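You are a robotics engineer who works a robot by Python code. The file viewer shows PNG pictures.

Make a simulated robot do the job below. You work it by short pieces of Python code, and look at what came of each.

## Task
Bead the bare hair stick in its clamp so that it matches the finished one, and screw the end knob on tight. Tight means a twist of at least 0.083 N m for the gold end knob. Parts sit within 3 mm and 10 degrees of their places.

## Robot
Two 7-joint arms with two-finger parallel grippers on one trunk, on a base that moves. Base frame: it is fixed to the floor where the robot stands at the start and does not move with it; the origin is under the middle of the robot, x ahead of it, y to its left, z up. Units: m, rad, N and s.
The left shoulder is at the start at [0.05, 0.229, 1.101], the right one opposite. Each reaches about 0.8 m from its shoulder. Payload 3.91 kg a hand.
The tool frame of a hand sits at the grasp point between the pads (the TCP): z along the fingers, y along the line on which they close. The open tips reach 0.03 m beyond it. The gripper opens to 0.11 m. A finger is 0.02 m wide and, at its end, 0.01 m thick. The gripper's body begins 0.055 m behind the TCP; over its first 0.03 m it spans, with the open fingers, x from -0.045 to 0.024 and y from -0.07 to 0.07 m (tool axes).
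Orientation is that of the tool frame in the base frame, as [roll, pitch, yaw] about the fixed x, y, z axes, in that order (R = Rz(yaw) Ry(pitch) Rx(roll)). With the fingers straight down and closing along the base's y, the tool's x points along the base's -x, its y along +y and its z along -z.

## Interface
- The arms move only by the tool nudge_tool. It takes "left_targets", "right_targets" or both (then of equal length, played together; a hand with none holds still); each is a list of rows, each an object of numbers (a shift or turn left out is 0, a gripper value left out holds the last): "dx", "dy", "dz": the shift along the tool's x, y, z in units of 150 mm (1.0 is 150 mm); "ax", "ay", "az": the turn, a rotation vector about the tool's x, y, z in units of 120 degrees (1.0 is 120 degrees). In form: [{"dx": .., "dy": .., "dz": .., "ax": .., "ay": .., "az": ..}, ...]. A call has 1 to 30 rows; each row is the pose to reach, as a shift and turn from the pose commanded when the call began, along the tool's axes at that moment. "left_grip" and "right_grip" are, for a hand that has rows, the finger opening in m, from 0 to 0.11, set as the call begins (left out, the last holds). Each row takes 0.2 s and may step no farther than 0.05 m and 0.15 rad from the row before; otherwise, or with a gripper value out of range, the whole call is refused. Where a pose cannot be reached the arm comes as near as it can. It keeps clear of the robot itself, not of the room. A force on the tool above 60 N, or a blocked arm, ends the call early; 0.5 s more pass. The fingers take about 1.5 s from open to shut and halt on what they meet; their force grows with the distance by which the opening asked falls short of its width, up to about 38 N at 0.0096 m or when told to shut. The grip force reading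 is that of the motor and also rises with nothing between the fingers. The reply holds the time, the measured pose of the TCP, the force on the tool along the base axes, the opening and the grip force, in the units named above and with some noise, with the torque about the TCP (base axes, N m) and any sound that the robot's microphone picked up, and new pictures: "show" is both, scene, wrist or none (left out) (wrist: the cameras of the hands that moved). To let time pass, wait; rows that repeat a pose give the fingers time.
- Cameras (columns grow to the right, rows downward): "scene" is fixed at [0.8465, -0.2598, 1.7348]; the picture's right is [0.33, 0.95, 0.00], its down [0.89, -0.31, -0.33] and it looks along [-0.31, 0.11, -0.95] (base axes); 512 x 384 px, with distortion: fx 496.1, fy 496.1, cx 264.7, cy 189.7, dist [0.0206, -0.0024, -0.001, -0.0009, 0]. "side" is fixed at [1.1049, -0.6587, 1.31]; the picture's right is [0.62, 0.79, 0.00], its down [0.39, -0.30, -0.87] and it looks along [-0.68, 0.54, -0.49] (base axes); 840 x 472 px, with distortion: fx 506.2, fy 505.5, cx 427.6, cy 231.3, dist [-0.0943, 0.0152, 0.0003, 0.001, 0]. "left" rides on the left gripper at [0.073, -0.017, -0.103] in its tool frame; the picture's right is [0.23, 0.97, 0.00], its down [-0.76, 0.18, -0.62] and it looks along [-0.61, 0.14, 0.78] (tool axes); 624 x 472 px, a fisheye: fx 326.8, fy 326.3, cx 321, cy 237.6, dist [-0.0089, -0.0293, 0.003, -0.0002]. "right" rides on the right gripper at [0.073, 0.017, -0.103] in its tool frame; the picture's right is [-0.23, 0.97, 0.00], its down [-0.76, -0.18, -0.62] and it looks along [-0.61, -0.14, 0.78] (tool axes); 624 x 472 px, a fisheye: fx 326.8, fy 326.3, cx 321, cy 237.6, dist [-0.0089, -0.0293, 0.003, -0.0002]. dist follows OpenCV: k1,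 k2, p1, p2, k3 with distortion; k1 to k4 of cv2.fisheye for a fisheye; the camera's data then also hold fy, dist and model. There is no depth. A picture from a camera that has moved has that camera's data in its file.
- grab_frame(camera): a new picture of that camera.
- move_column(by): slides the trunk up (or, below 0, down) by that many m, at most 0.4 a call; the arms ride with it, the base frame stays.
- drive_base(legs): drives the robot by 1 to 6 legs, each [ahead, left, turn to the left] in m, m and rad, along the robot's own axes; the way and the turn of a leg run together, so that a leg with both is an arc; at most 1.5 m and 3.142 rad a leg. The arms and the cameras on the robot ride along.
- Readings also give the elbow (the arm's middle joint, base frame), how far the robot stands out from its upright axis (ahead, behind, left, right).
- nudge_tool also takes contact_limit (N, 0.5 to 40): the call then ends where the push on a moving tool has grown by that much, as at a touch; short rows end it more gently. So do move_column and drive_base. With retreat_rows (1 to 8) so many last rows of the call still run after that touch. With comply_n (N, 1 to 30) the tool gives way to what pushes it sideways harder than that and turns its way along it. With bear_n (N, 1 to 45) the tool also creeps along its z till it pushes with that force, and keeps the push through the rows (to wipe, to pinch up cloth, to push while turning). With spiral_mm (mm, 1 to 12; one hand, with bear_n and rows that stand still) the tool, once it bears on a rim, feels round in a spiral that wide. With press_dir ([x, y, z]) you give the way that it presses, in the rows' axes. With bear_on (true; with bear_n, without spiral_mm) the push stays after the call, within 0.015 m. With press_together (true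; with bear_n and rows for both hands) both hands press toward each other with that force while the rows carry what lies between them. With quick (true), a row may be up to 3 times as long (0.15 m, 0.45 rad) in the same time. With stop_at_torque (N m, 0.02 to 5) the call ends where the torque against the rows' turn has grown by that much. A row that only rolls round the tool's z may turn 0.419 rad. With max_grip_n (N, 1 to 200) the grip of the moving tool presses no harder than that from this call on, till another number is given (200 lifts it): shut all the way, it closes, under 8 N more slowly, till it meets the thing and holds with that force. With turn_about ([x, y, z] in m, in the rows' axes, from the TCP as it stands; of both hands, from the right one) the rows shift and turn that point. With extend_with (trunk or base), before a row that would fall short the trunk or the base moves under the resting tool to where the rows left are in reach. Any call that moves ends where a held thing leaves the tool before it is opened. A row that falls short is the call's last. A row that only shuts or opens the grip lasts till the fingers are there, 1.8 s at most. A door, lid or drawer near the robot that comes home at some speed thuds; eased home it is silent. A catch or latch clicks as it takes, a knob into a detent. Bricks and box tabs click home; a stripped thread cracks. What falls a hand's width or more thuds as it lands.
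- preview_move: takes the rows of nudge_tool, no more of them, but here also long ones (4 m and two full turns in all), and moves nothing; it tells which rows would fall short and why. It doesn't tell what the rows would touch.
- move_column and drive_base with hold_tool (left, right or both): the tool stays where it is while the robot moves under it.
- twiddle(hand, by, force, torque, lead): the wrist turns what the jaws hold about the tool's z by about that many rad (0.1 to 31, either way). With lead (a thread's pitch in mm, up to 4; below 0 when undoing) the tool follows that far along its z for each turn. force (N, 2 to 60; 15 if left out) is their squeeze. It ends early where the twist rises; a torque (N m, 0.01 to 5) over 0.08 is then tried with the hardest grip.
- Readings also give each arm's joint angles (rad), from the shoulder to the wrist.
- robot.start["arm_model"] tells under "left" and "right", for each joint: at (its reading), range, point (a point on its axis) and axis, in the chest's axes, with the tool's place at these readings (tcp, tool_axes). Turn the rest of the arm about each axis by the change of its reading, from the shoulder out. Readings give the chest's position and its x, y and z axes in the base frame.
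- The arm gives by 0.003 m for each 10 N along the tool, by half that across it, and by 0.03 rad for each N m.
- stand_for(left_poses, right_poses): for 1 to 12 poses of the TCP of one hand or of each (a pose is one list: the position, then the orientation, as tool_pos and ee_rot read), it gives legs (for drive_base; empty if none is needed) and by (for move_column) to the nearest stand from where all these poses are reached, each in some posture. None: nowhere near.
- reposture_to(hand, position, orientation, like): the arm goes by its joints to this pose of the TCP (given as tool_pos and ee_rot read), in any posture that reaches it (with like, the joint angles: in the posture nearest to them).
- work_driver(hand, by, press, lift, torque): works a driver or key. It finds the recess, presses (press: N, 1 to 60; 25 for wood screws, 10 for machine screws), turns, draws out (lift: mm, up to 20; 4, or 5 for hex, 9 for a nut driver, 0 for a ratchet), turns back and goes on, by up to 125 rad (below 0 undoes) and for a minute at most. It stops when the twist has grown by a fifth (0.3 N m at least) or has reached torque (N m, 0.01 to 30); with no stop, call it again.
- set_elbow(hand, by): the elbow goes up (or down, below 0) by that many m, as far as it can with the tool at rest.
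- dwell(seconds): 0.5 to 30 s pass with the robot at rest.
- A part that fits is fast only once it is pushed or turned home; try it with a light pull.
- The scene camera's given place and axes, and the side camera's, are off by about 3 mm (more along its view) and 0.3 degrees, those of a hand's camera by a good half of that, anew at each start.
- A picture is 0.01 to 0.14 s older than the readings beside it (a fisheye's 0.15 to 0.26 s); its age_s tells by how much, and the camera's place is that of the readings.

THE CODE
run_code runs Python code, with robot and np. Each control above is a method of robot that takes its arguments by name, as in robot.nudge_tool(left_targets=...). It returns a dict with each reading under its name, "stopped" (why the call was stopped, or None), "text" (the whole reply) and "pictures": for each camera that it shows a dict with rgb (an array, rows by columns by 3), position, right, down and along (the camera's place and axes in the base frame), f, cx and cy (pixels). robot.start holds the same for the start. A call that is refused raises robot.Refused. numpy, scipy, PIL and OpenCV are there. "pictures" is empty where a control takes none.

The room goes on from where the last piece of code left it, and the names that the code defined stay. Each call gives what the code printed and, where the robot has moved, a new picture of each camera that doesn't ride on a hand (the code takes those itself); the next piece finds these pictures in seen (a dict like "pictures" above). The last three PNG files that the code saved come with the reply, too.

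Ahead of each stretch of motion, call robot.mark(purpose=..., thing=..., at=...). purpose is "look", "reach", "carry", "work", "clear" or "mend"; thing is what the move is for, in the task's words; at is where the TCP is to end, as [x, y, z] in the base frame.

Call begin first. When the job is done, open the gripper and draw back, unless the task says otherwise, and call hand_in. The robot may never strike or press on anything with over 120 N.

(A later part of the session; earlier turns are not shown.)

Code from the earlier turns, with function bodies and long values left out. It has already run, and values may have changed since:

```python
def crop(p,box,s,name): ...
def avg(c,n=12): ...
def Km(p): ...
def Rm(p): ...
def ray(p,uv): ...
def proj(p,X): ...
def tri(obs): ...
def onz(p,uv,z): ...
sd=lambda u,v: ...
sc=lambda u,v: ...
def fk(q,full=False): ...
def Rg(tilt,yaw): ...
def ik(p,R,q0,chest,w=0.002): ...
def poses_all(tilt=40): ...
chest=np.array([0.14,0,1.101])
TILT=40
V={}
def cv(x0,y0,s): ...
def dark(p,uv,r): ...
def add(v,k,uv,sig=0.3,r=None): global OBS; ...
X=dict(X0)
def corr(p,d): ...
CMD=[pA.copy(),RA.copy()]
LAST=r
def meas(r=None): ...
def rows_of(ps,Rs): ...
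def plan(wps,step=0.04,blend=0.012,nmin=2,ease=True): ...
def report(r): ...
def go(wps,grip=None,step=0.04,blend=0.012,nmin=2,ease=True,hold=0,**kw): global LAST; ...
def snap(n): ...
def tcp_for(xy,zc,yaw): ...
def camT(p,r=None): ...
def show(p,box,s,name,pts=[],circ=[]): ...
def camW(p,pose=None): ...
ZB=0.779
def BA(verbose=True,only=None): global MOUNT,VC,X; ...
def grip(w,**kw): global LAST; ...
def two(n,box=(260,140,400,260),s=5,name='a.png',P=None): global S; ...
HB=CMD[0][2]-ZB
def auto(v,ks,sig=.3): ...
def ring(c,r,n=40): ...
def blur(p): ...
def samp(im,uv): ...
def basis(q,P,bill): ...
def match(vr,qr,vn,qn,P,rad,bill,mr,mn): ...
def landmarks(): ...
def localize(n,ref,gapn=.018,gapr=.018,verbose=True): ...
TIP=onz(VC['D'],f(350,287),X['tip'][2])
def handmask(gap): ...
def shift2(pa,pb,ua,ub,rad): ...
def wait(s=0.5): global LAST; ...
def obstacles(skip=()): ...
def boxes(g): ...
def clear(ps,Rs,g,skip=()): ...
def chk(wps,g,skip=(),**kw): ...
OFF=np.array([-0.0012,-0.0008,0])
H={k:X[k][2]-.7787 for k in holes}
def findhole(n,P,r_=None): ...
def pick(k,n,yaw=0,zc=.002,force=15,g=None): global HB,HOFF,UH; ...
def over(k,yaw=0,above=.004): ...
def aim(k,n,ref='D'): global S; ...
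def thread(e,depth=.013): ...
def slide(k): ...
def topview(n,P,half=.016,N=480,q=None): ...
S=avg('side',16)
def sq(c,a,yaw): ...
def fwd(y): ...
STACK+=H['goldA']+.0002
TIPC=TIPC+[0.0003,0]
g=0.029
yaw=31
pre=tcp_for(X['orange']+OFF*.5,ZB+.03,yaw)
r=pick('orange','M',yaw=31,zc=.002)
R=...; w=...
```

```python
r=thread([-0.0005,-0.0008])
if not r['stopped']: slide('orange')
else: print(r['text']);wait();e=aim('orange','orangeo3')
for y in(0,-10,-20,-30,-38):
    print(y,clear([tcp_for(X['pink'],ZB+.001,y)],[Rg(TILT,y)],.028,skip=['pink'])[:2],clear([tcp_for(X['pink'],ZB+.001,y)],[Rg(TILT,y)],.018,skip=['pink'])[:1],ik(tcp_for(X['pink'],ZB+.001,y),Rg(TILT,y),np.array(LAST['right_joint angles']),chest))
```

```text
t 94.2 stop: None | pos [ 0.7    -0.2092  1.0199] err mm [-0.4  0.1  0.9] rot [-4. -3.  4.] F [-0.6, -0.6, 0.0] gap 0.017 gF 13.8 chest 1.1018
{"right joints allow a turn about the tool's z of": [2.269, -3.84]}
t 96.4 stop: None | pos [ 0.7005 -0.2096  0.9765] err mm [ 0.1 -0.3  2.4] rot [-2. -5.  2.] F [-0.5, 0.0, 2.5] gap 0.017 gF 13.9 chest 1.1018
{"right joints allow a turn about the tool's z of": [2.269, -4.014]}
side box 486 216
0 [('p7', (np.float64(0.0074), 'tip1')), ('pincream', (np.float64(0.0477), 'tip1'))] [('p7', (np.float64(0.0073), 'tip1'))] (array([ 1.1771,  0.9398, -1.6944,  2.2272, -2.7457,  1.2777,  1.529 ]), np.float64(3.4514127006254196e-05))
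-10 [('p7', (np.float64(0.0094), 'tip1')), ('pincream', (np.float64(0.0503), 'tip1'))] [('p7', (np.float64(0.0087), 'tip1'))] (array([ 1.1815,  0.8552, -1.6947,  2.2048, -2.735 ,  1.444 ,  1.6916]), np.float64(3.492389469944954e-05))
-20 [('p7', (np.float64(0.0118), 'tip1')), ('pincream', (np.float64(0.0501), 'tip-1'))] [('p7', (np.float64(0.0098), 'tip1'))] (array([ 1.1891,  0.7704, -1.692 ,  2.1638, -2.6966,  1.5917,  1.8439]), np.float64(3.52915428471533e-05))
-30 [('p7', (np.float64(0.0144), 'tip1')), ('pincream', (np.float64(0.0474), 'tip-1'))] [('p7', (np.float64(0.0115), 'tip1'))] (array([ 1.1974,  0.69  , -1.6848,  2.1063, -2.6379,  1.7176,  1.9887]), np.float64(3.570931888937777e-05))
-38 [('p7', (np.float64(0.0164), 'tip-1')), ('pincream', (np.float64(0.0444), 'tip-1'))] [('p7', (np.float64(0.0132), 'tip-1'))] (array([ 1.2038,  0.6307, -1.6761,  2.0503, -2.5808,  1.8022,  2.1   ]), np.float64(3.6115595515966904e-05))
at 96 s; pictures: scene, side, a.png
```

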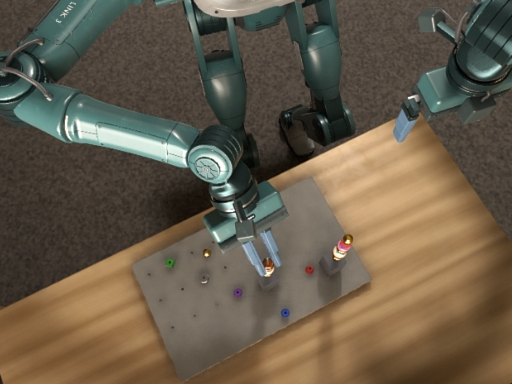

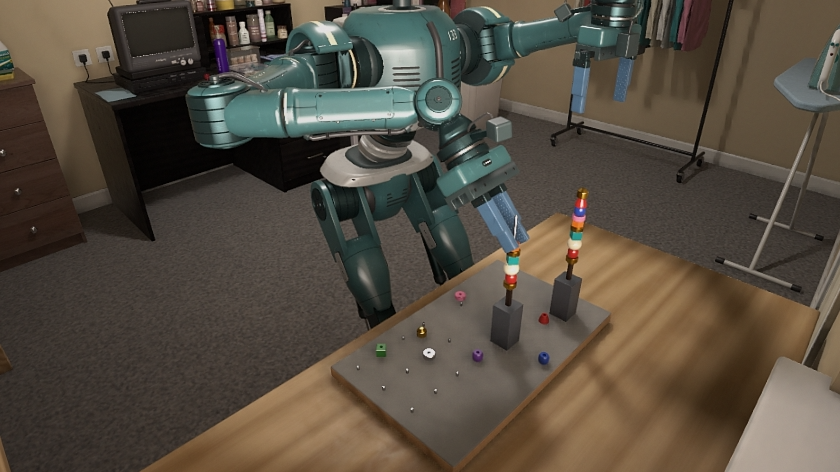

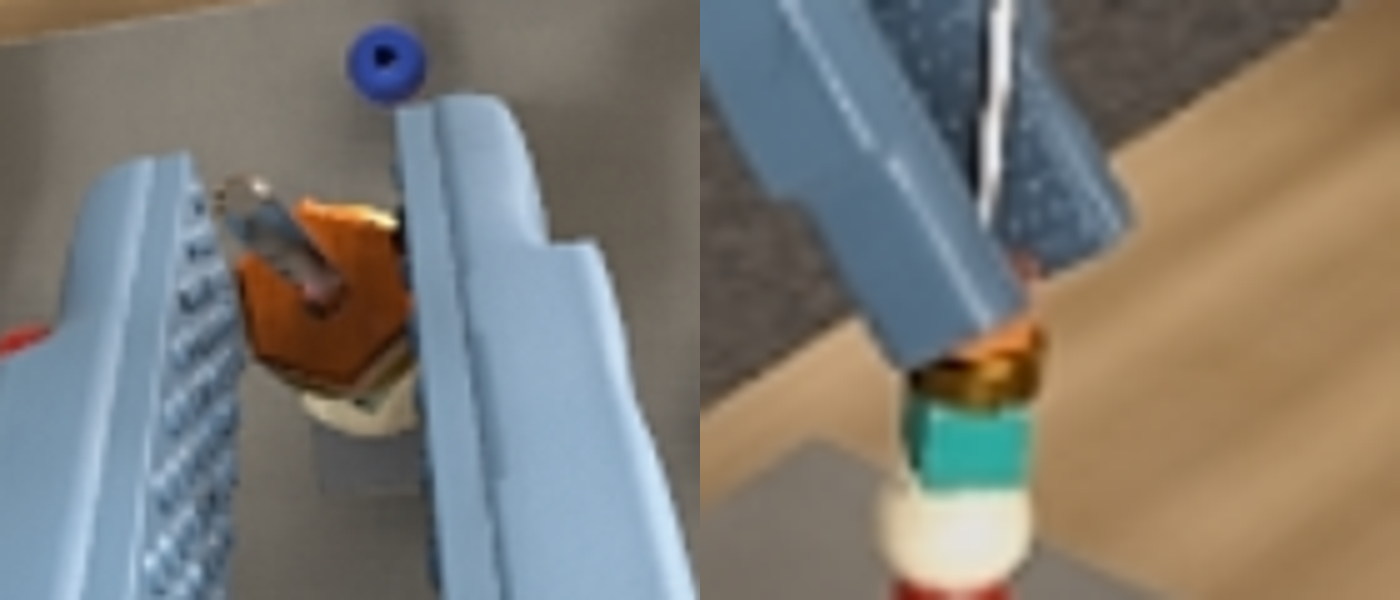

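```python
STACK+=H['orange']+.0005
g=0.029;yaw=-8;R=Rg(TILT,yaw)
pre=tcp_for(X['pink']+OFF,ZB+.03,yaw)
w=[(CMD[0]-.05*fwd(12)+[0,0,.003],CMD[1]),(pre+[0.003,0,.04],R),(pre,R)]
print(robot.preview_move(right_targets=rows_of(*plan(w,step=.03)))['text'])
if chk(w,g,skip=['pink'])>0.0015:
    robot.mark(purpose='clear',thing='orange hexagon bead',at=list(CMD[0]))
    grip(g)
    robot.mark(purpose='reach',thing='pink disc bead',at=list(tcp_for(X['pink']+OFF,ZB+.002,yaw)))
    go(w,step=0.03,hold=1)
    snap('N');two('N');crop(V['N'],(0,0,624,472),2,'b.png');crop(S,(480,180,610,320),8,'c.png');print(findhole('N',X['pink']+OFF),X['pink']+OFF)
```

```text
every row is in reach
[('bare', 0.0024, 'tip-1'), ('p7', 0.0317, 'tip1'), ('pincream', 0.0629, 'tip1'), ('p8', 0.0749, 'tip1'), ('pingoldB', 0.0761, 'tip1')]
t 97.0 stop: None | pos [ 0.7003 -0.2093  0.9744] err mm [-0.1 -0.   0.3] rot [1. 1. 2.] F [0.1, -1.3, -0.9] gap 0.0291 gF 0.1 chest 1.1017
{'left_mean force': [0.4, 0.13, 0.41], 'right_mean force': [-0.02, -0.23, 1.37], "right joints allow a turn about the tool's z of": [2.269, -4.014]}
t 99.5 stop: None | pos [ 0.5773 -0.1848  0.8384] err mm [ 1.5  0.5 -0. ] rot [ 1. -1.  2.] F [-0.1, 1.2, 0.2] gap 0.0291 gF 0.0 chest 1.101
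{"right joints allow a turn about the tool's z of": [1.745, -5.236]}
side box 432 251
(array([334.868 , 204.6664]), array([ 0.5881, -0.1885,  0.7858])) [ 0.5882 -0.1871  0.7858]
at 100 s; pictures: scene, side, a.png, b.png, c.png
```

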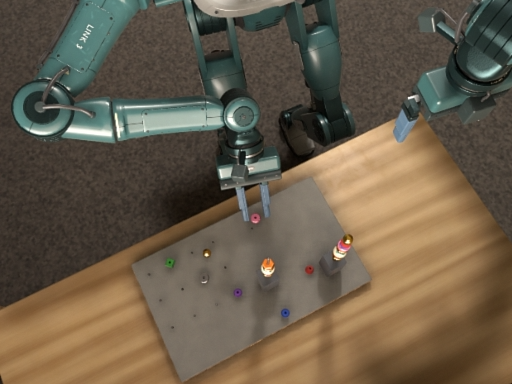

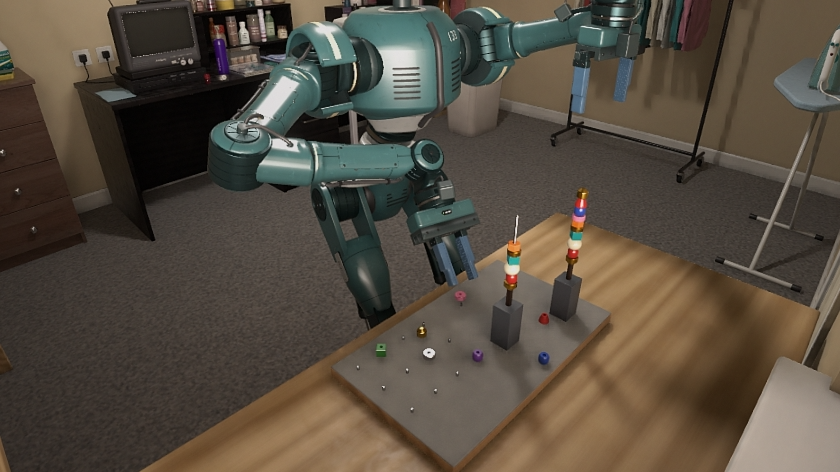

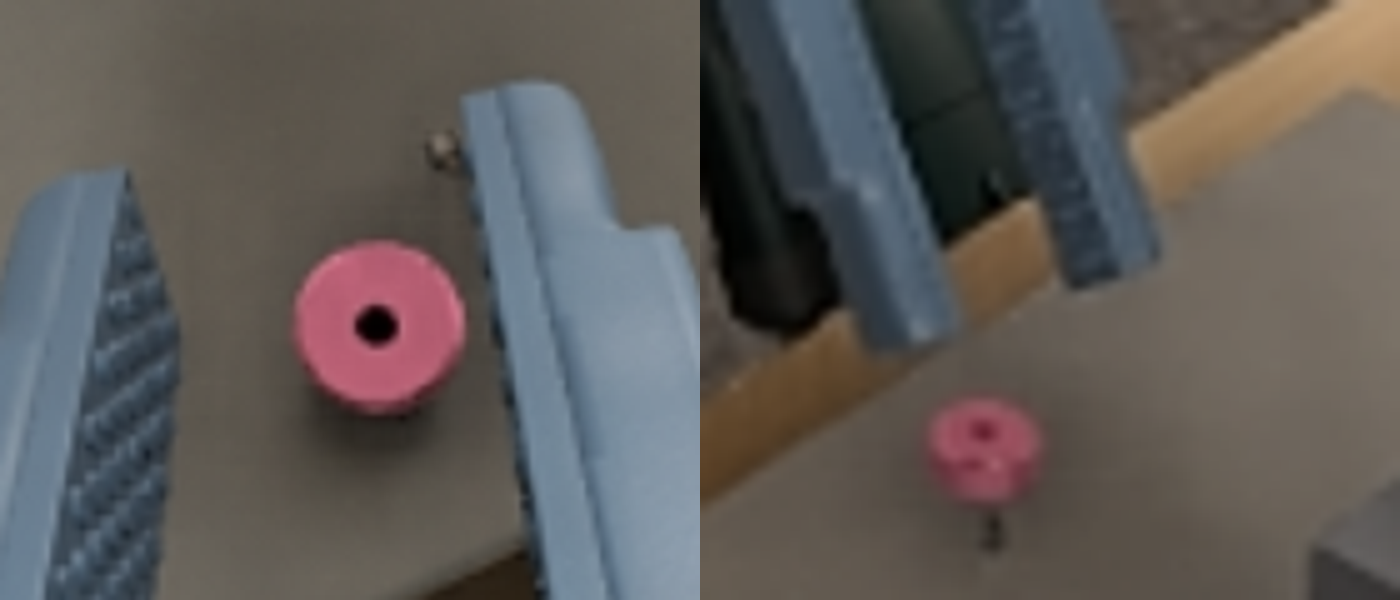

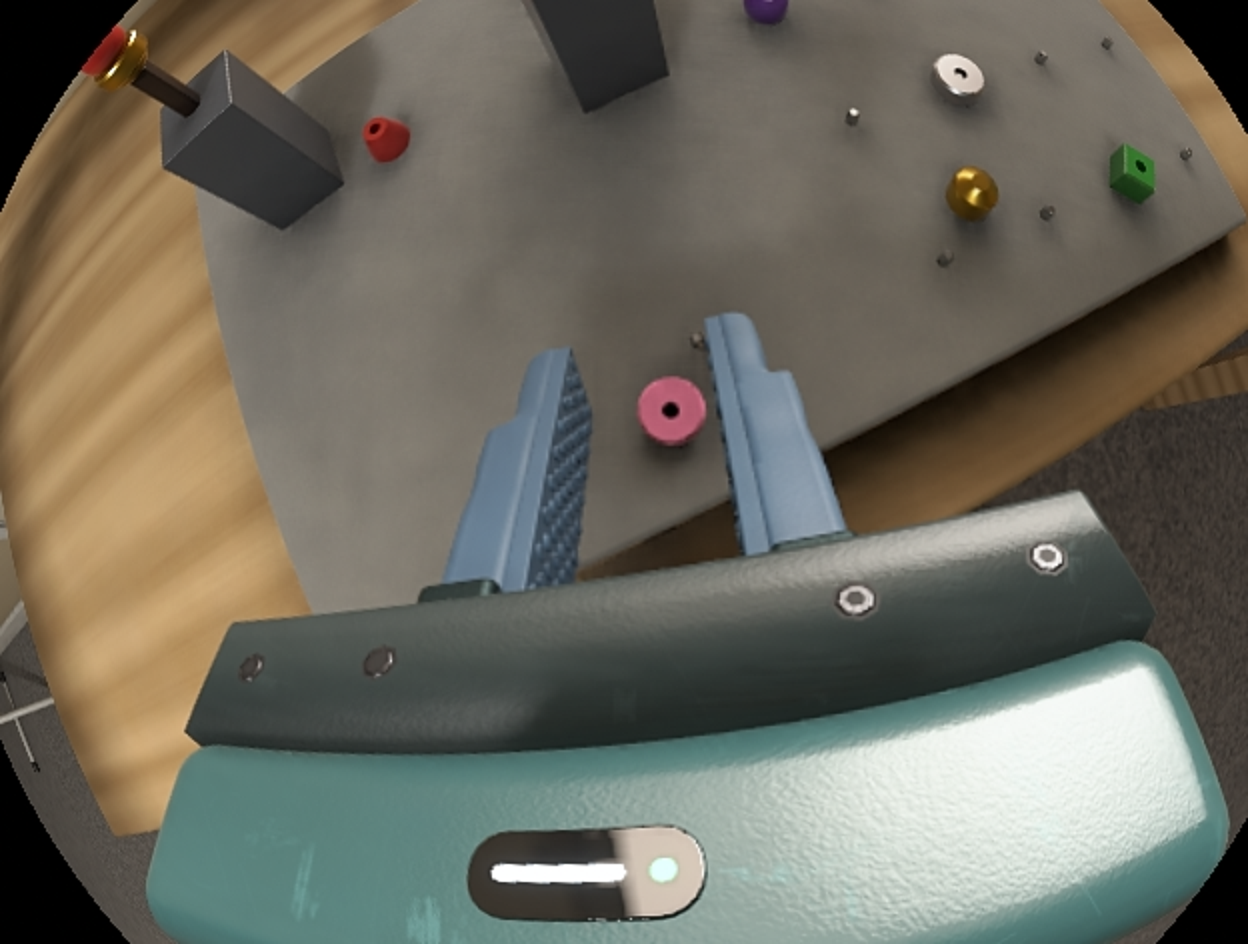

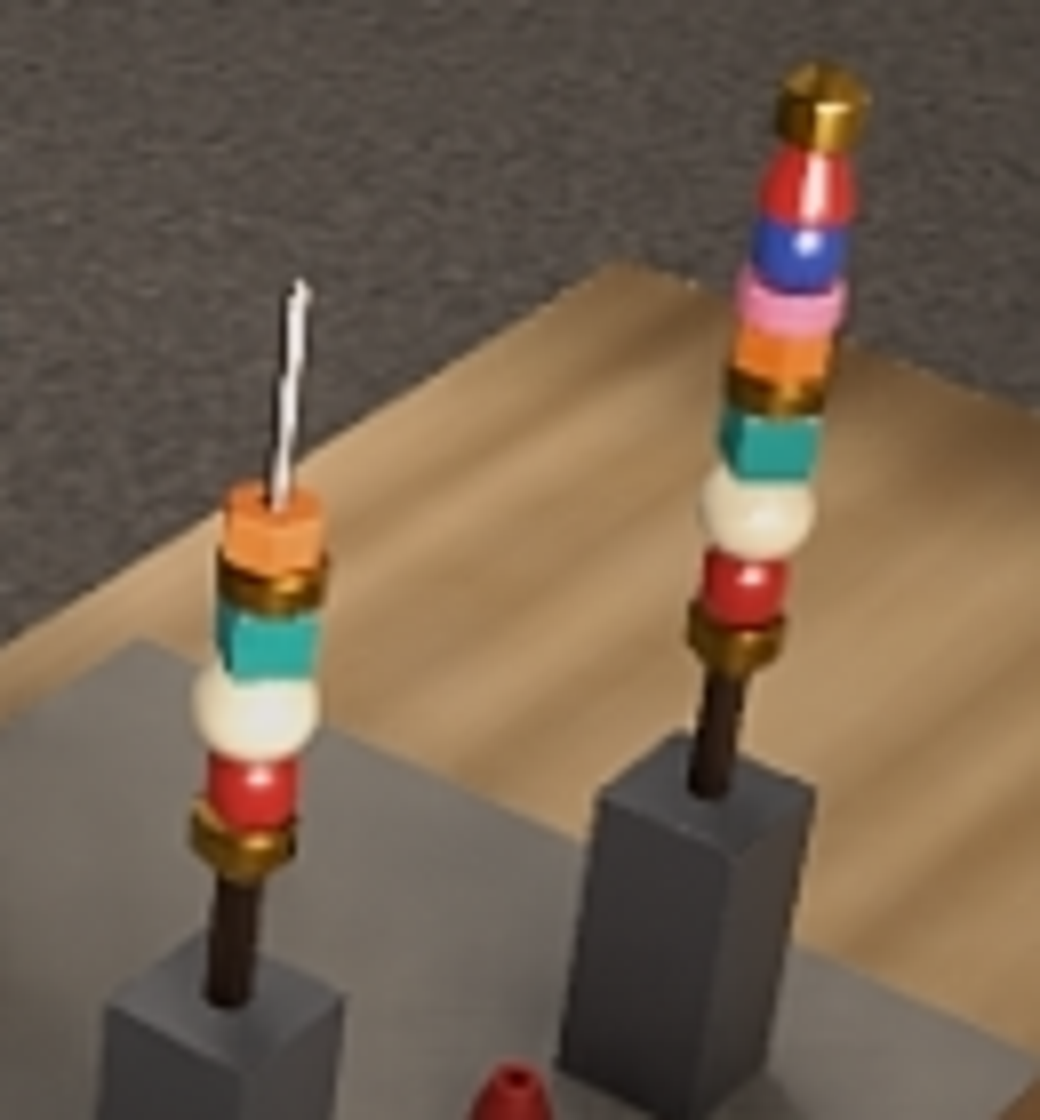

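```python
def zaxis(uv,xy=None):
    xy=TIP[:2] if xy is None else xy
    zs=np.arange(.85,1.03,.0001);U=proj(VC['side'],np.c_[np.tile(xy,(len(zs),1)),zs]);return zs[np.abs(U[:,1]-uv[1]).argmin()]
print('stack',STACK,zaxis(cv(480,180,8)(278,503)))
STACK=max(STACK,min(STACK+.0015,zaxis(cv(480,180,8)(278,503))))
H['pink']=H['goldB']
r=pick('pink','N',yaw=-8,zc=.002)
if .015<r['right_finger_gap']<.021:
    p,R=over('pink',0)
    w=[(CMD[0]+[0,0,.05],CMD[1]),(p+[-.045,0.003,.0],R),(p+[-.025,0,.013],R),(p+[0,0,.011],R),(p,R)]
    if chk(w,0.0,skip=['pinpink'])>0.002:
        robot.mark(purpose='carry',thing='pink disc bead',at=[p[0],p[1],STACK+HB])
        go(w,step=.03,blend=.007,hold=2);e=aim('pink','pinko')
        show(V['pinkg'],(295,165,355,225),12,'b.png',[UH])
```

```text
stack 0.9510249418832994 0.9540999999999885
bead [ 0.5881 -0.1885  0.7858] [-0.0451 -1.4566  0.    ]
t 101.0 stop: None | pos [ 0.5765 -0.1862  0.8101] err mm [ 0.7  0.6 -0.3] rot [2. 1. 2.] F [-0.1, 0.7, 0.1] gap 0.0291 gF 0.1 chest 1.101
{"right joints allow a turn about the tool's z of": [1.571, -5.236]}
t 102.0 stop: None | pos [ 0.5764 -0.1861  0.81  ] err mm [ 0.6  0.7 -0.4] rot [2. 1. 2.] F [0.0, 0.1, -0.4] gap 0.0174 gF 13.0 chest 1.101
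{'left_mean force': [0.21, 0.06, -0.27], 'right_mean force': [-0.18, -0.05, -0.07], "right joints allow a turn about the tool's z of": [1.571, -5.236]}
hole px [324.9615 197.3166] offset [ 0.0132 -0.0016 -0.0246]
[('bare', 0.0077, 'tip-1'), ('p7', 0.0115, 'tip1'), ('pincream', 0.0508, 'tip1'), ('pingoldB', 0.0722, 'tip1'), ('p8', 0.0792, 'tip1')]
t 105.1 stop: None | pos [ 0.6987 -0.2053  1.0329] err mm [-1.   0.7  0.9] rot [-2. -4. -3.] F [0.4, -0.3, 0.1] gap 0.0173 gF 12.6 chest 1.1012
{'left_mean force': [-0.49, 0.03, 0.05], 'right_mean force': [0.08, -0.27, 0.22], "right joints allow a turn about the tool's z of": [2.618, -4.189]}
n 12 rms 0.51 cam vs cmd [-0.34  1.95  2.04] [ 0.3 -5.6 -6.4]
hole px now [325.0663 197.1311] was [324.9615 197.3166] | needed by pictures mm [ 0.7429 -0.4165]
at 105 s; pictures: scene, side, a.png, b.png
```

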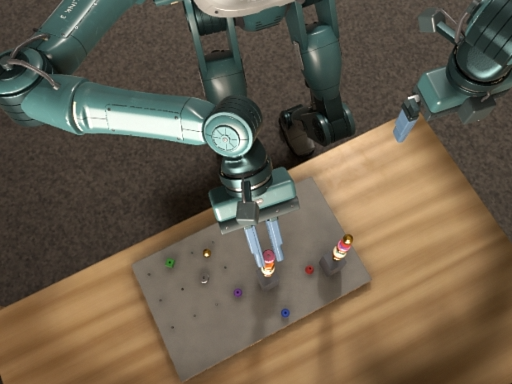

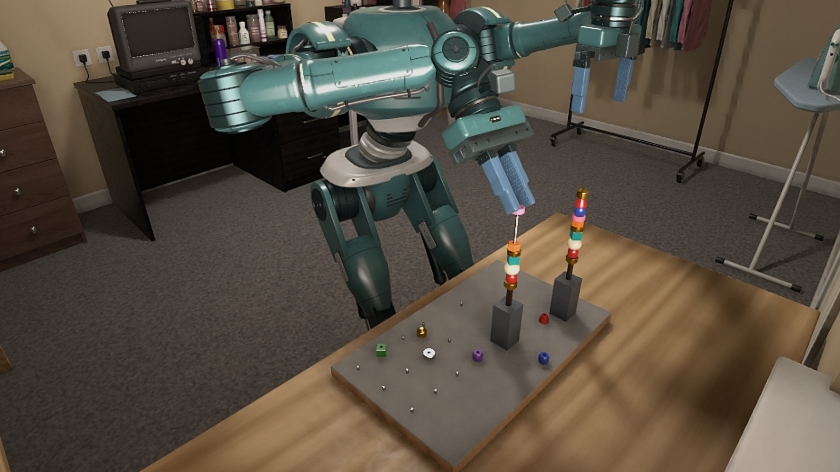

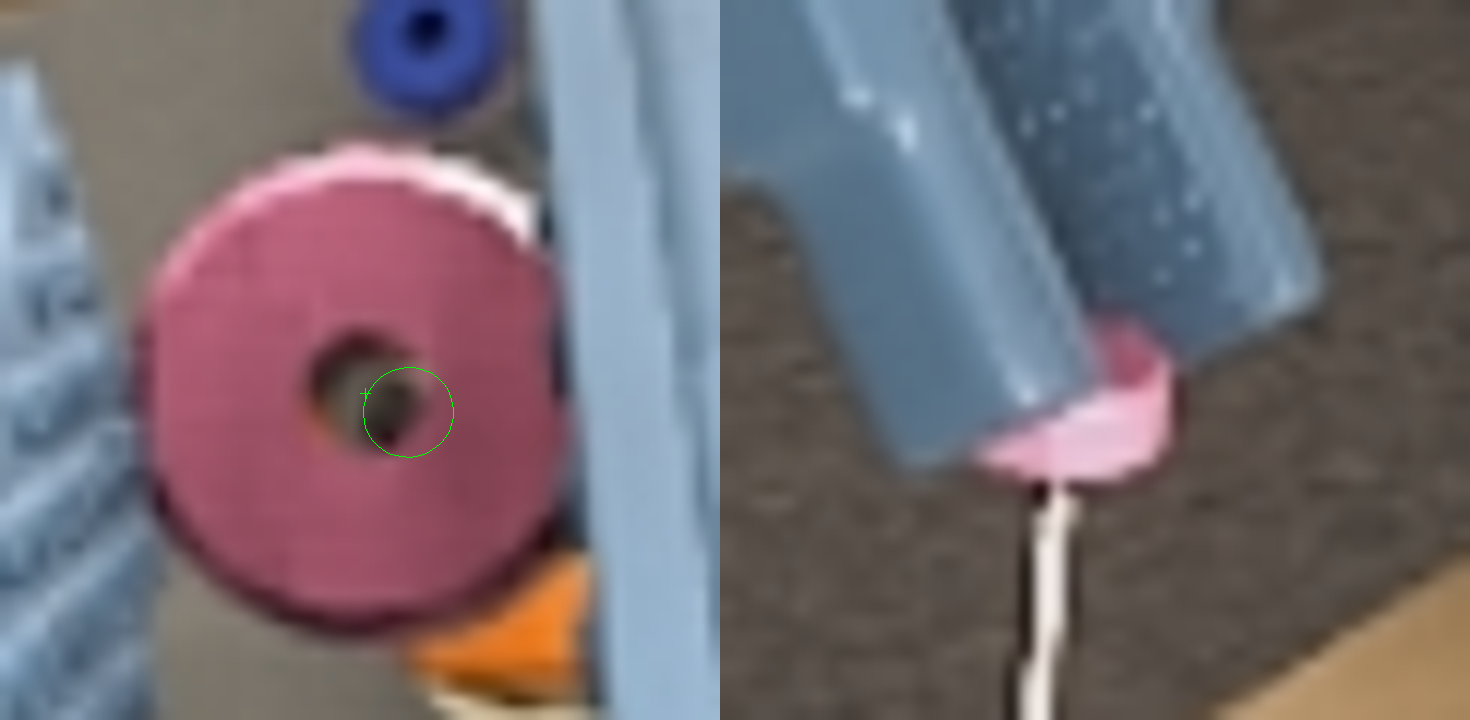

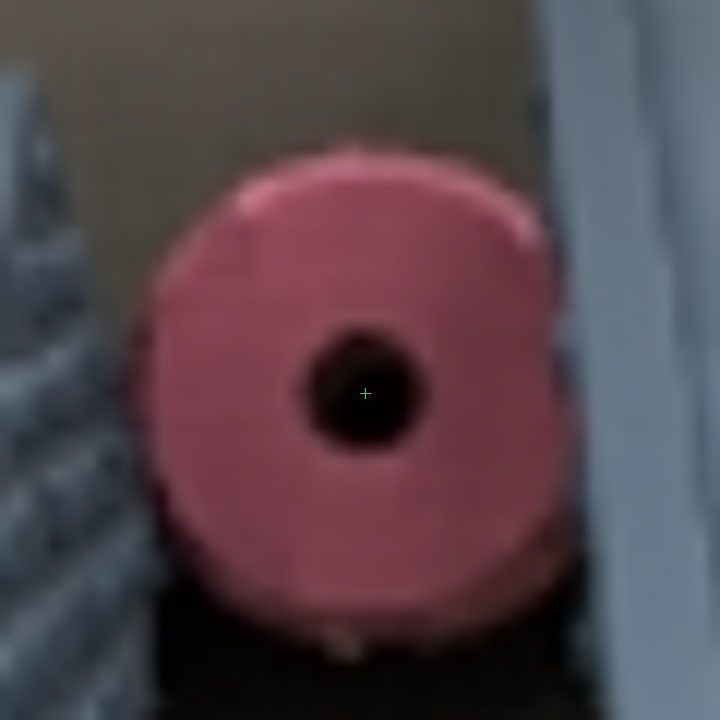

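```python
r=thread([0.0005,-0.0004])
if not r['stopped']: slide('pink')
else: print(r['text']);wait();e=aim('pink','pinko3')
qn=np.array(LAST['right_joint angles'])
def tcp_t(xy,zc,yaw,tilt):
    t=np.radians(tilt);fw=-.01*np.cos(t)+.03*np.sin(t)+.001;dn=.01*np.sin(t)+.03*np.cos(t)
    return np.r_[xy[:2],zc+dn]-fw*fwd(yaw)
for tl in(40,25,10,0):
  for y in(-90,-60,0,50,60,70,80,90,100):
    p=tcp_t(X['blue'],ZB+.002,y,tl) if tl>10 else np.r_[X['blue'][:2],ZB+.033];R=Rg(tl,y)
    q,e_=ik(p,R,qn,chest)
    print(tl,y,[(k,float(v[0]),v[1]) for k,v in clear([p],[R],.026,skip=['blue'])[:2]],q.round(2),round(e_,4))
```

```text
t 107.5 stop: None | pos [ 0.7005 -0.2067  1.0189] err mm [ 0.3 -0.3 -0.1] rot [-2. -4. -5.] F [0.3, 0.4, 0.4] gap 0.0173 gF 12.5 chest 1.1012
{"right joints allow a turn about the tool's z of": [2.618, -4.189]}
t 109.3 stop: None | pos [ 0.7004 -0.2054  0.9844] err mm [ 0.2  1.  -1. ] rot [-2. -4. -5.] F [0.0, 0.4, 0.0] gap 0.0173 gF 12.6 chest 1.1013
{"right joints allow a turn about the tool's z of": [2.618, -4.363]}
side box 486 209
40 -90 [('fin', 0.0, 'teal'), ('finclamp', 0.0, 'body')] [ 1.33 -0.21 -1.63  0.13 -2.25  1.58  1.98] 0.0193
40 -60 [('bare', 0.0, 'body'), ('fin', 0.0, 'teal')] [ 1.34  0.17 -1.66  0.9  -2.35  1.53  1.9 ] 0.0
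40 0 [('bare', 0.0, 'body'), ('bareclamp', 0.0, 'body')] [ 1.32  0.64 -1.65  1.46 -2.4   0.92  1.14] 0.0
40 50 [('bare', 0.0, 'body'), ('bareclamp', 0.0, 'body')] [ 1.11  0.68 -1.23  1.17 -1.55  0.85 -0.58] 0.0001
40 60 [('bare', 0.0, 'body'), ('bareclamp', 0.0, 'body')] [ 1.08  0.61 -1.1   1.02 -1.48  1.   -0.88] 0.0001
40 70 [('bare', 0.0, 'body'), ('bareclamp', 0.0, 'body')] [ 1.1   0.52 -1.03  0.84 -1.43  1.16 -1.15] 0.0001
40 80 [('bare', 0.0, 'body'), ('bareclamp', 0.0058, 'body')] [ 1.16  0.41 -0.98  0.58 -1.43  1.33 -1.43] 0.0002
40 90 [('bare', 0.0071, 'body'), ('bareclamp', 0.0147, 'body')] [ 1.29  0.22 -0.93  0.15 -1.48  1.48 -1.77] 0.0063
40 100 [('bare', 0.0194, 'body'), ('bareclamp', 0.0225, 'body')] [ 1.3   0.21 -0.95  0.14 -1.5   1.55 -1.9 ] 0.025
25 -90 [('fin', 0.0, 'wrist'), ('bare', 0.0045, 'teal')] [ 1.37 -0.13 -1.51  0.14 -2.11  1.51  1.9 ] 0.0044
25 -60 [('bare', 0.0, 'body'), ('fin', 0.0, 'wrist')] [ 1.36  0.22 -1.56  0.84 -2.13  1.46  1.74] 0.0
25 0 [('bare', 0.0, 'body'), ('bareclamp', 0.0, 'body')] [ 1.36  0.53 -1.59  1.22 -2.02  1.07  0.81] 0.0
25 50 [('bare', 0.0, 'body'), ('bareclamp', 0.0, 'body')] [ 1.25  0.54 -1.34  1.02 -1.64  1.08 -0.47] 0.0001
25 60 [('bare', 0.0, 'body'), ('bareclamp', 0.0, 'body')] [ 1.24  0.5  -1.28  0.92 -1.59  1.16 -0.73] 0.0001
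25 70 [('bare', 0.0, 'body'), ('bareclamp', 0.0, 'body')] [ 1.24  0.45 -1.22  0.8  -1.56  1.24 -0.98] 0.0001
25 80 [('bare', 0.0, 'body'), ('bareclamp', 0.0052, 'body')] [ 1.25  0.37 -1.18  0.64 -1.55  1.33 -1.24] 0.0002
25 90 [('bare', 0.0, 'body'), ('bareclamp', 0.0111, 'body')] [ 1.29  0.26 -1.13  0.39 -1.57  1.43 -1.53] 0.0004
25 100 [('bare', 0.0, 'body'), ('bareclamp', 0.0161, 'body')] [ 1.35  0.14 -1.09  0.14 -1.62  1.49 -1.8 ] 0.0081
10 -90 [('bare', 0.0, 'body'), ('bareclamp', 0.0165, 'body')] [ 1.37  0.08 -1.41  0.4  -1.95  1.5   1.91] 0.0002
10 -60 [('bare', 0.0, 'body'), ('bareclamp', 0.0101, 'body')] [ 1.36  0.22 -1.46  0.67 -1.93  1.44  1.52] 0.0001
10 0 [('bare', 0.0, 'body'), ('bareclamp', 0.0084, 'body')] [ 1.35  0.36 -1.48  0.87 -1.83  1.3   0.52] 0.0001
10 50 [('bare', 0.0, 'body'), ('bareclamp', 0.0084, 'body')] [ 1.33  0.35 -1.4   0.76 -1.71  1.31 -0.48] 0.0001
10 60 [('bare', 0.0, 'body'), ('bareclamp', 0.0084, 'body')] [ 1.33  0.33 -1.38  0.71 -1.7   1.34 -0.7 ] 0.0001
10 70 [('bare', 0.0, 'body'), ('bareclamp', 0.0084, 'body')] [ 1.33  0.31 -1.35  0.65 -1.69  1.36 -0.91] 0.0002
10 80 [('bare', 0.0, 'body'), ('bareclamp', 0.0103, 'body')] [ 1.33  0.27 -1.33  0.58 -1.68  1.39 -1.12] 0.0002
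10 90 [('bare', 0.0, 'body'), ('bareclamp', 0.0128, 'body')] [ 1.34  0.23 -1.31  0.49 -1.69  1.43 -1.35] 0.0003
10 100 [('bare', 0.0, 'body'), ('bareclamp', 0.0148, 'body')] [ 1.35  0.17 -1.29  0.37 -1.7   1.46 -1.58] 0.0004
0 -90 [('bare', 0.0, 'body'), ('bareclamp', 0.017, 'body')] [ 1.35  0.17 -1.34  0.47 -1.84  1.47  1.87] 0.0001
0 -60 [('bare', 0.0, 'body'), ('bareclamp', 0.017, 'body')] [ 1.36  0.17 -1.36  0.47 -1.82  1.46  1.34] 0.0001
0 0 [('bare', 0.0102, 'wrist'), ('bareclamp', 0.0181, 'body')] [ 1.36  0.17 -1.38  0.47 -1.8   1.46  0.3 ] 0.0002
0 50 [('bare', 0.0, 'body'), ('bareclamp', 0.017, 'body')] [ 1.37  0.17 -1.4   0.48 -1.78  1.45 -0.57] 0.0002
0 60 [('bare', 0.0, 'body'), ('bareclamp', 0.017, 'body')] [ 1.37  0.17 -1.41  0.48 -1.78  1.45 -0.75] 0.0002
0 70 [('bare', 0.0, 'body'), ('bareclamp', 0.017, 'body')] [ 1.37  0.17 -1.41  0.48 -1.77  1.45 -0.92] 0.0003
0 80 [('bare', 0.0, 'body'), ('bareclamp', 0.017, 'body')] [ 1.37  0.17 -1.41  0.48 -1.77  1.45 -1.1 ] 0.0003
0 90 [('bare', 0.0, 'body'), ('bareclamp', 0.017, 'body')] [ 1.37  0.17 -1.42  0.48 -1.77  1.45 -1.27] 0.0003
0 100 [('bare', 0.0, 'body'), ('bareclamp', 0.017, 'body')] [ 1.37  0.17 -1.42  0.48 -1.77  1.45 -1.44] 0.0003
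at 109 s; pictures: scene, side, a.png
```

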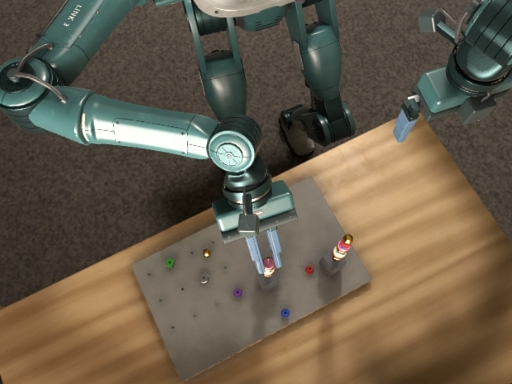

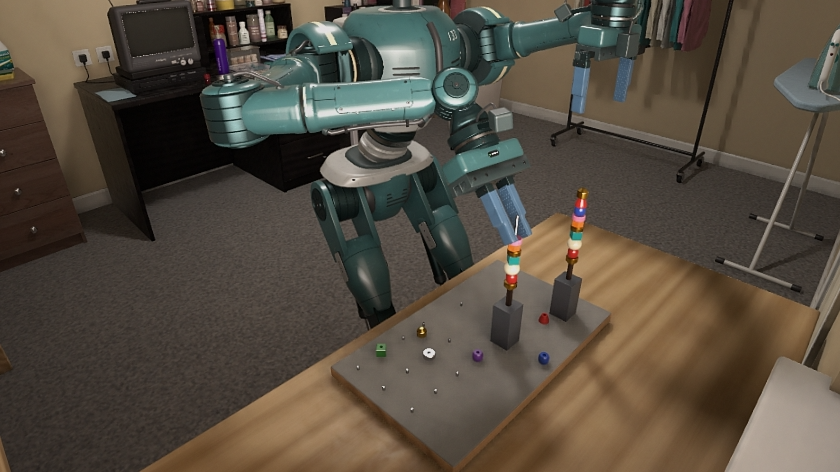

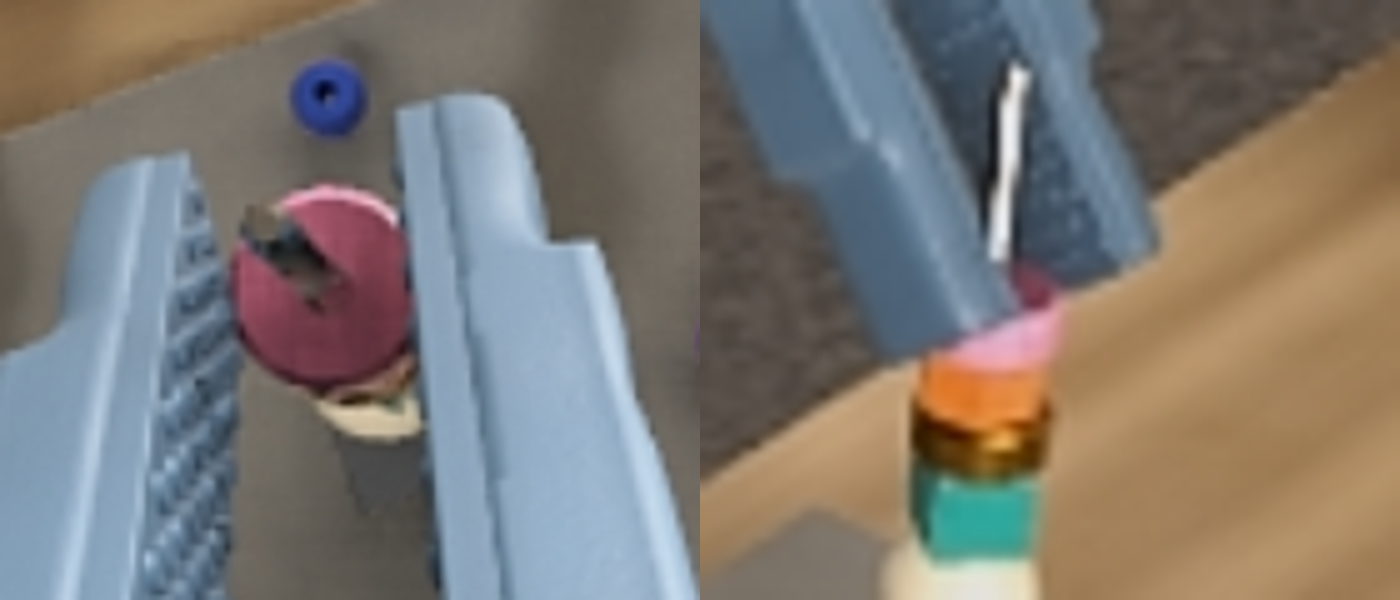

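```python
STACK+=H['pink']+.0005
ch2=np.array([0.21,0,1.101])
def armclear(q,ch):
    ps=np.array(fk(q,1)[2])+ch;O=obstacles();P=np.vstack([O['bare'],O['fin']])
    L=np.linspace(ps[3],ps[5],30);return np.linalg.norm(L[:,None]-P[None],axis=2).min()
for y in(90,95,100,105,110):
    p=tcp_for(X['blue'],ZB+.002,y);R=Rg(40,y);q,e_=ik(p,R,qn,ch2)
    print(y,[(k,float(v[0]),v[1]) for k,v in clear([p],[R],.026,skip=['blue'])[:3]],q.round(2),round(e_,4),armclear(q,ch2))
for tl in(40,45,50):
  for y in(-15,-10,-5,0,4,8,12):
    p=tcp_t(X['cone'],ZB+.002,y,tl);R=Rg(tl,y);q,e_=ik(p,R,qn,ch2)
    print(tl,y,[(k,float(v[0]),v[1]) for k,v in clear([p],[R],.02,skip=['cone'])[:3]],q.round(2),round(e_,4))
f2=cv(0,0,2)
for n,a in(('B',[(275,353),(266,285),(221,385)]),('C',[(207,336),(202,261),(153,374)])):
    print([onz(VC[n],f2(*u),.7787) for u in a])
print(X['cone'],X['knobF'],[tri([(VC['B'],f2(*a)),(VC['C'],f2(*b))])[0] for a,b in(((146,321),(55,297)),((147,238),(65,208)))])
```

```text
90 [('bare', 0.007, 'body'), ('bareclamp', 0.0146, 'body'), ('purple', 0.0316, 'body')] [ 1.05  0.63 -1.03  1.02 -1.35  1.35 -1.38] 0.0001 0.124696464733214
95 [('bare', 0.013, 'body'), ('bareclamp', 0.0188, 'body'), ('purple', 0.0323, 'body')] [ 1.07  0.58 -1.02  0.93 -1.36  1.43 -1.48] 0.0001 0.12473019264824978
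100 [('bare', 0.0193, 'body'), ('bareclamp', 0.0224, 'body'), ('purple', 0.0348, 'body')] [ 1.1   0.53 -1.02  0.84 -1.36  1.5  -1.58] 0.0001 0.12249771368547
105 [('bareclamp', 0.0247, 'fin-1'), ('bare', 0.0256, 'body'), ('purple', 0.0385, 'body')] [ 1.13  0.47 -1.02  0.73 -1.38  1.57 -1.69] 0.0001 0.11796585527150642
110 [('bareclamp', 0.0254, 'fin-1'), ('bare', 0.0319, 'body'), ('purple', 0.0437, 'body')] [ 1.17  0.41 -1.02  0.6  -1.4   1.64 -1.81] 0.0002 0.11088048952266745
40 -15 [('finclamp', 0.0, 'tip-1'), ('fin', 0.0146, 'body'), ('bareclamp', 0.0298, 'body')] [ 1.26  0.54 -1.69  1.89 -2.61  1.49  1.75] 0.0
40 -10 [('finclamp', 0.0, 'fin-1'), ('fin', 0.0179, 'body'), ('bareclamp', 0.0249, 'body')] [ 1.26  0.58 -1.69  1.92 -2.63  1.43  1.68] 0.0
40 -5 [('finclamp', 0.0, 'fin-1'), ('bareclamp', 0.0206, 'body'), ('fin', 0.0213, 'body')] [ 1.26  0.62 -1.69  1.94 -2.64  1.36  1.6 ] 0.0
40 0 [('finclamp', 0.0, 'fin-1'), ('bare', 0.016, 'body'), ('bareclamp', 0.0165, 'body')] [ 1.26  0.66 -1.69  1.96 -2.64  1.28  1.53] 0.0
40 4 [('finclamp', 0.0, 'fin-1'), ('bare', 0.0108, 'body'), ('bareclamp', 0.0133, 'body')] [ 1.26  0.69 -1.69  1.97 -2.63  1.22  1.46] 0.0
40 8 [('finclamp', 0.0, 'fin-1'), ('bare', 0.0058, 'body'), ('bareclamp', 0.0103, 'body')] [ 1.26  0.72 -1.69  1.98 -2.62  1.16  1.39] 0.0
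40 12 [('finclamp', 0.0002, 'fin-1'), ('bare', 0.0017, 'body'), ('bareclamp', 0.0071, 'body')] [ 1.26  0.74 -1.69  1.98 -2.61  1.1   1.32] 0.0
45 -15 [('finclamp', 0.0, 'tip-1'), ('fin', 0.0212, 'fin-1'), ('pingoldA', 0.033, 'body')] [ 1.23  0.54 -1.71  1.92 -2.73  1.53  1.8 ] 0.0
45 -10 [('finclamp', 0.0, 'fin-1'), ('fin', 0.0239, 'fin-1'), ('bareclamp', 0.0289, 'body')] [ 1.23  0.58 -1.71  1.95 -2.76  1.46  1.73] 0.0
45 -5 [('finclamp', 0.0, 'fin-1'), ('bareclamp', 0.0236, 'body'), ('fin', 0.0262, 'cam')] [ 1.22  0.62 -1.71  1.97 -2.77  1.38  1.66] 0.0
45 0 [('finclamp', 0.0, 'fin-1'), ('bareclamp', 0.0189, 'body'), ('bare', 0.0229, 'body')] [ 1.22  0.67 -1.7   1.99 -2.78  1.3   1.58] 0.0
45 4 [('finclamp', 0.0002, 'fin-1'), ('bareclamp', 0.0155, 'body'), ('bare', 0.0175, 'body')] [ 1.22  0.7  -1.7   2.   -2.78  1.23  1.52] 0.0
45 8 [('finclamp', 0.0015, 'fin-1'), ('bare', 0.0121, 'body'), ('bareclamp', 0.0122, 'body')] [ 1.21  0.73 -1.7   2.01 -2.77  1.16  1.45] 0.0
45 12 [('finclamp', 0.0018, 'tip-1'), ('bare', 0.0066, 'body'), ('bareclamp', 0.0087, 'body')] [ 1.21  0.76 -1.69  2.01 -2.76  1.09  1.38] 0.0
50 -15 [('finclamp', 0.0, 'tip-1'), ('pingoldA', 0.0251, 'body'), ('fin', 0.0257, 'fin-1')] [ 1.23  0.52 -1.76  1.93 -2.84  1.56  1.85] 0.0
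50 -10 [('finclamp', 0.0, 'fin-1'), ('pingoldA', 0.0248, 'body'), ('fin', 0.0281, 'fin-1')] [ 1.28  0.56 -1.83  1.97 -2.84  1.47  1.84] 0.0
50 -5 [('finclamp', 0.0, 'fin-1'), ('pingoldA', 0.0248, 'body'), ('bareclamp', 0.0278, 'body')] [ 1.35  0.59 -1.92  1.99 -2.84  1.37  1.84] 0.0001
50 0 [('finclamp', 0.0011, 'fin-1'), ('bareclamp', 0.0222, 'body'), ('pingoldA', 0.025, 'body')] [ 1.46  0.6  -2.05  2.01 -2.84  1.25  1.88] 0.0001
50 4 [('finclamp', 0.0023, 'tip-1'), ('bareclamp', 0.0182, 'body'), ('bare', 0.0239, 'body')] [ 1.61  0.55 -2.23  2.02 -2.84  1.14  1.99] 0.0003
50 8 [('finclamp', 0.0026, 'tip-1'), ('bareclamp', 0.0146, 'body'), ('bare', 0.0181, 'body')] [ 1.75  0.48 -2.39  2.03 -2.84  1.03  2.1 ] 0.0052
50 12 [('finclamp', 0.0022, 'tip-1'), ('bareclamp', 0.0108, 'body'), ('bare', 0.0124, 'body')] [ 1.5   0.69 -2.06  2.03 -2.84  1.02  1.7 ] 0.0103
[array([ 0.7148, -0.0992,  0.7787]), array([ 0.7451, -0.0952,  0.7787]), array([ 0.7102, -0.0672,  0.7787])]
[array([ 0.7143, -0.0995,  0.7787]), array([ 0.7445, -0.0956,  0.7787]), array([ 0.7097, -0.067 ,  0.7787])]
[ 0.7213 -0.1208  0.791 ] [ 0.7274 -0.0804  0.9981] [array([ 0.7141, -0.098 ,  0.8471]), array([ 0.7448, -0.0945,  0.8469])]
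at 109 s; pictures: none, as the robot has not moved
```

```python
g=0.027;yaw=98;R=Rg(TILT,yaw)
pre=tcp_for(X['blue'],ZB+.03,yaw)
mid=np.array([pre[0]-.07+.008,-.30,.90])
w=[(CMD[0]-.045*fwd(0)+[0,0,.008],CMD[1]),(np.array([.675,-.275,.96]),Rg(TILT,40)),(mid,R)]
print(robot.preview_move(right_targets=rows_of(*plan(w,step=.04)))['text'])
print(clear(np.linspace(mid,mid+[.08,0,0],9),[R]*9,g))
if chk(w,g)>0.001:
    robot.mark(purpose='clear',thing='pink disc bead',at=list(CMD[0]))
    grip(g)
    robot.mark(purpose='reach',thing='blue barrel bead',at=list(tcp_for(X['blue'],ZB+.002,yaw)))
    r=go(w,step=0.04)
    if not r['stopped']:
        c0=np.array(r['chest position']);l0=np.array(r['left_tool_pos'])
        r=robot.drive_base(legs=[[0.07,0,0]]);LAST=r
        print(np.array(r['chest position'])-c0,np.array(r['left_tool_pos'])-l0,r['chest axes'],r['right_joint angles'])
        CMD[0]=CMD[0]+[.07,0,0];report(r);chest=ch2
        snap('O');crop(V['O'],(0,0,624,472),2,'b.png');S=avg('side',8);crop(S,(480,180,610,320),8,'c.png')
```

```text
every row is in reach
[('bare', (np.float64(0.0585), 'tip1')), ('bareclamp', (np.float64(0.0621), 'tip-1')), ('purple', (np.float64(0.08), 'tip-1')), ('p1', (np.float64(0.0882), 'tip-1')), ('silver', (np.float64(0.0891), 'tip-1'))]
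[('bare', 0.0018, 'tip-1'), ('bareclamp', 0.062, 'tip-1'), ('fin', 0.0739, 'body'), ('purple', 0.0804, 'tip1'), ('silver', 0.0891, 'tip-1')]
t 109.8 stop: None | pos [ 0.7004 -0.2054  0.9844] err mm [ 0.2  1.  -1. ] rot [-2. -4. -5.] F [0.4, -0.6, 0.4] gap 0.0274 gF 0.0 chest 1.1012
{'left_mean force': [0.34, 0.1, -0.2], 'right_mean force': [0.02, 0.12, 0.16], "right joints allow a turn about the tool's z of": [2.618, -4.363]}
t 113.6 stop: None | pos [ 0.7236 -0.2995  0.8997] err mm [ 0.6  0.5 -0.3] rot [7. 5. 3.] F [0.1, 0.1, -0.4] gap 0.0274 gF 0.0 chest 1.1044
{"right joints allow a turn about the tool's z of": [4.887, -1.222]}
[ 0.0712  0.0006 -0.0009] [ 0.0692  0.001  -0.0006] [[1.0, 0.0, 0.0002], [0.0, 1.0, 0.0], [-0.0002, 0.0, 1.0]] [1.391, 0.684, -1.374, 0.723, -1.031, 1.602, -1.689]
t 115.0 stop: None | pos [ 0.7918 -0.2995  0.8994] err mm [-1.2  0.5 -0.6] rot [ 0. -1.  2.] F [0.3, 0.1, 0.1] gap 0.0274 gF 0.1 chest 1.1035
at 115 s; pictures: scene, side, b.png, c.png
```

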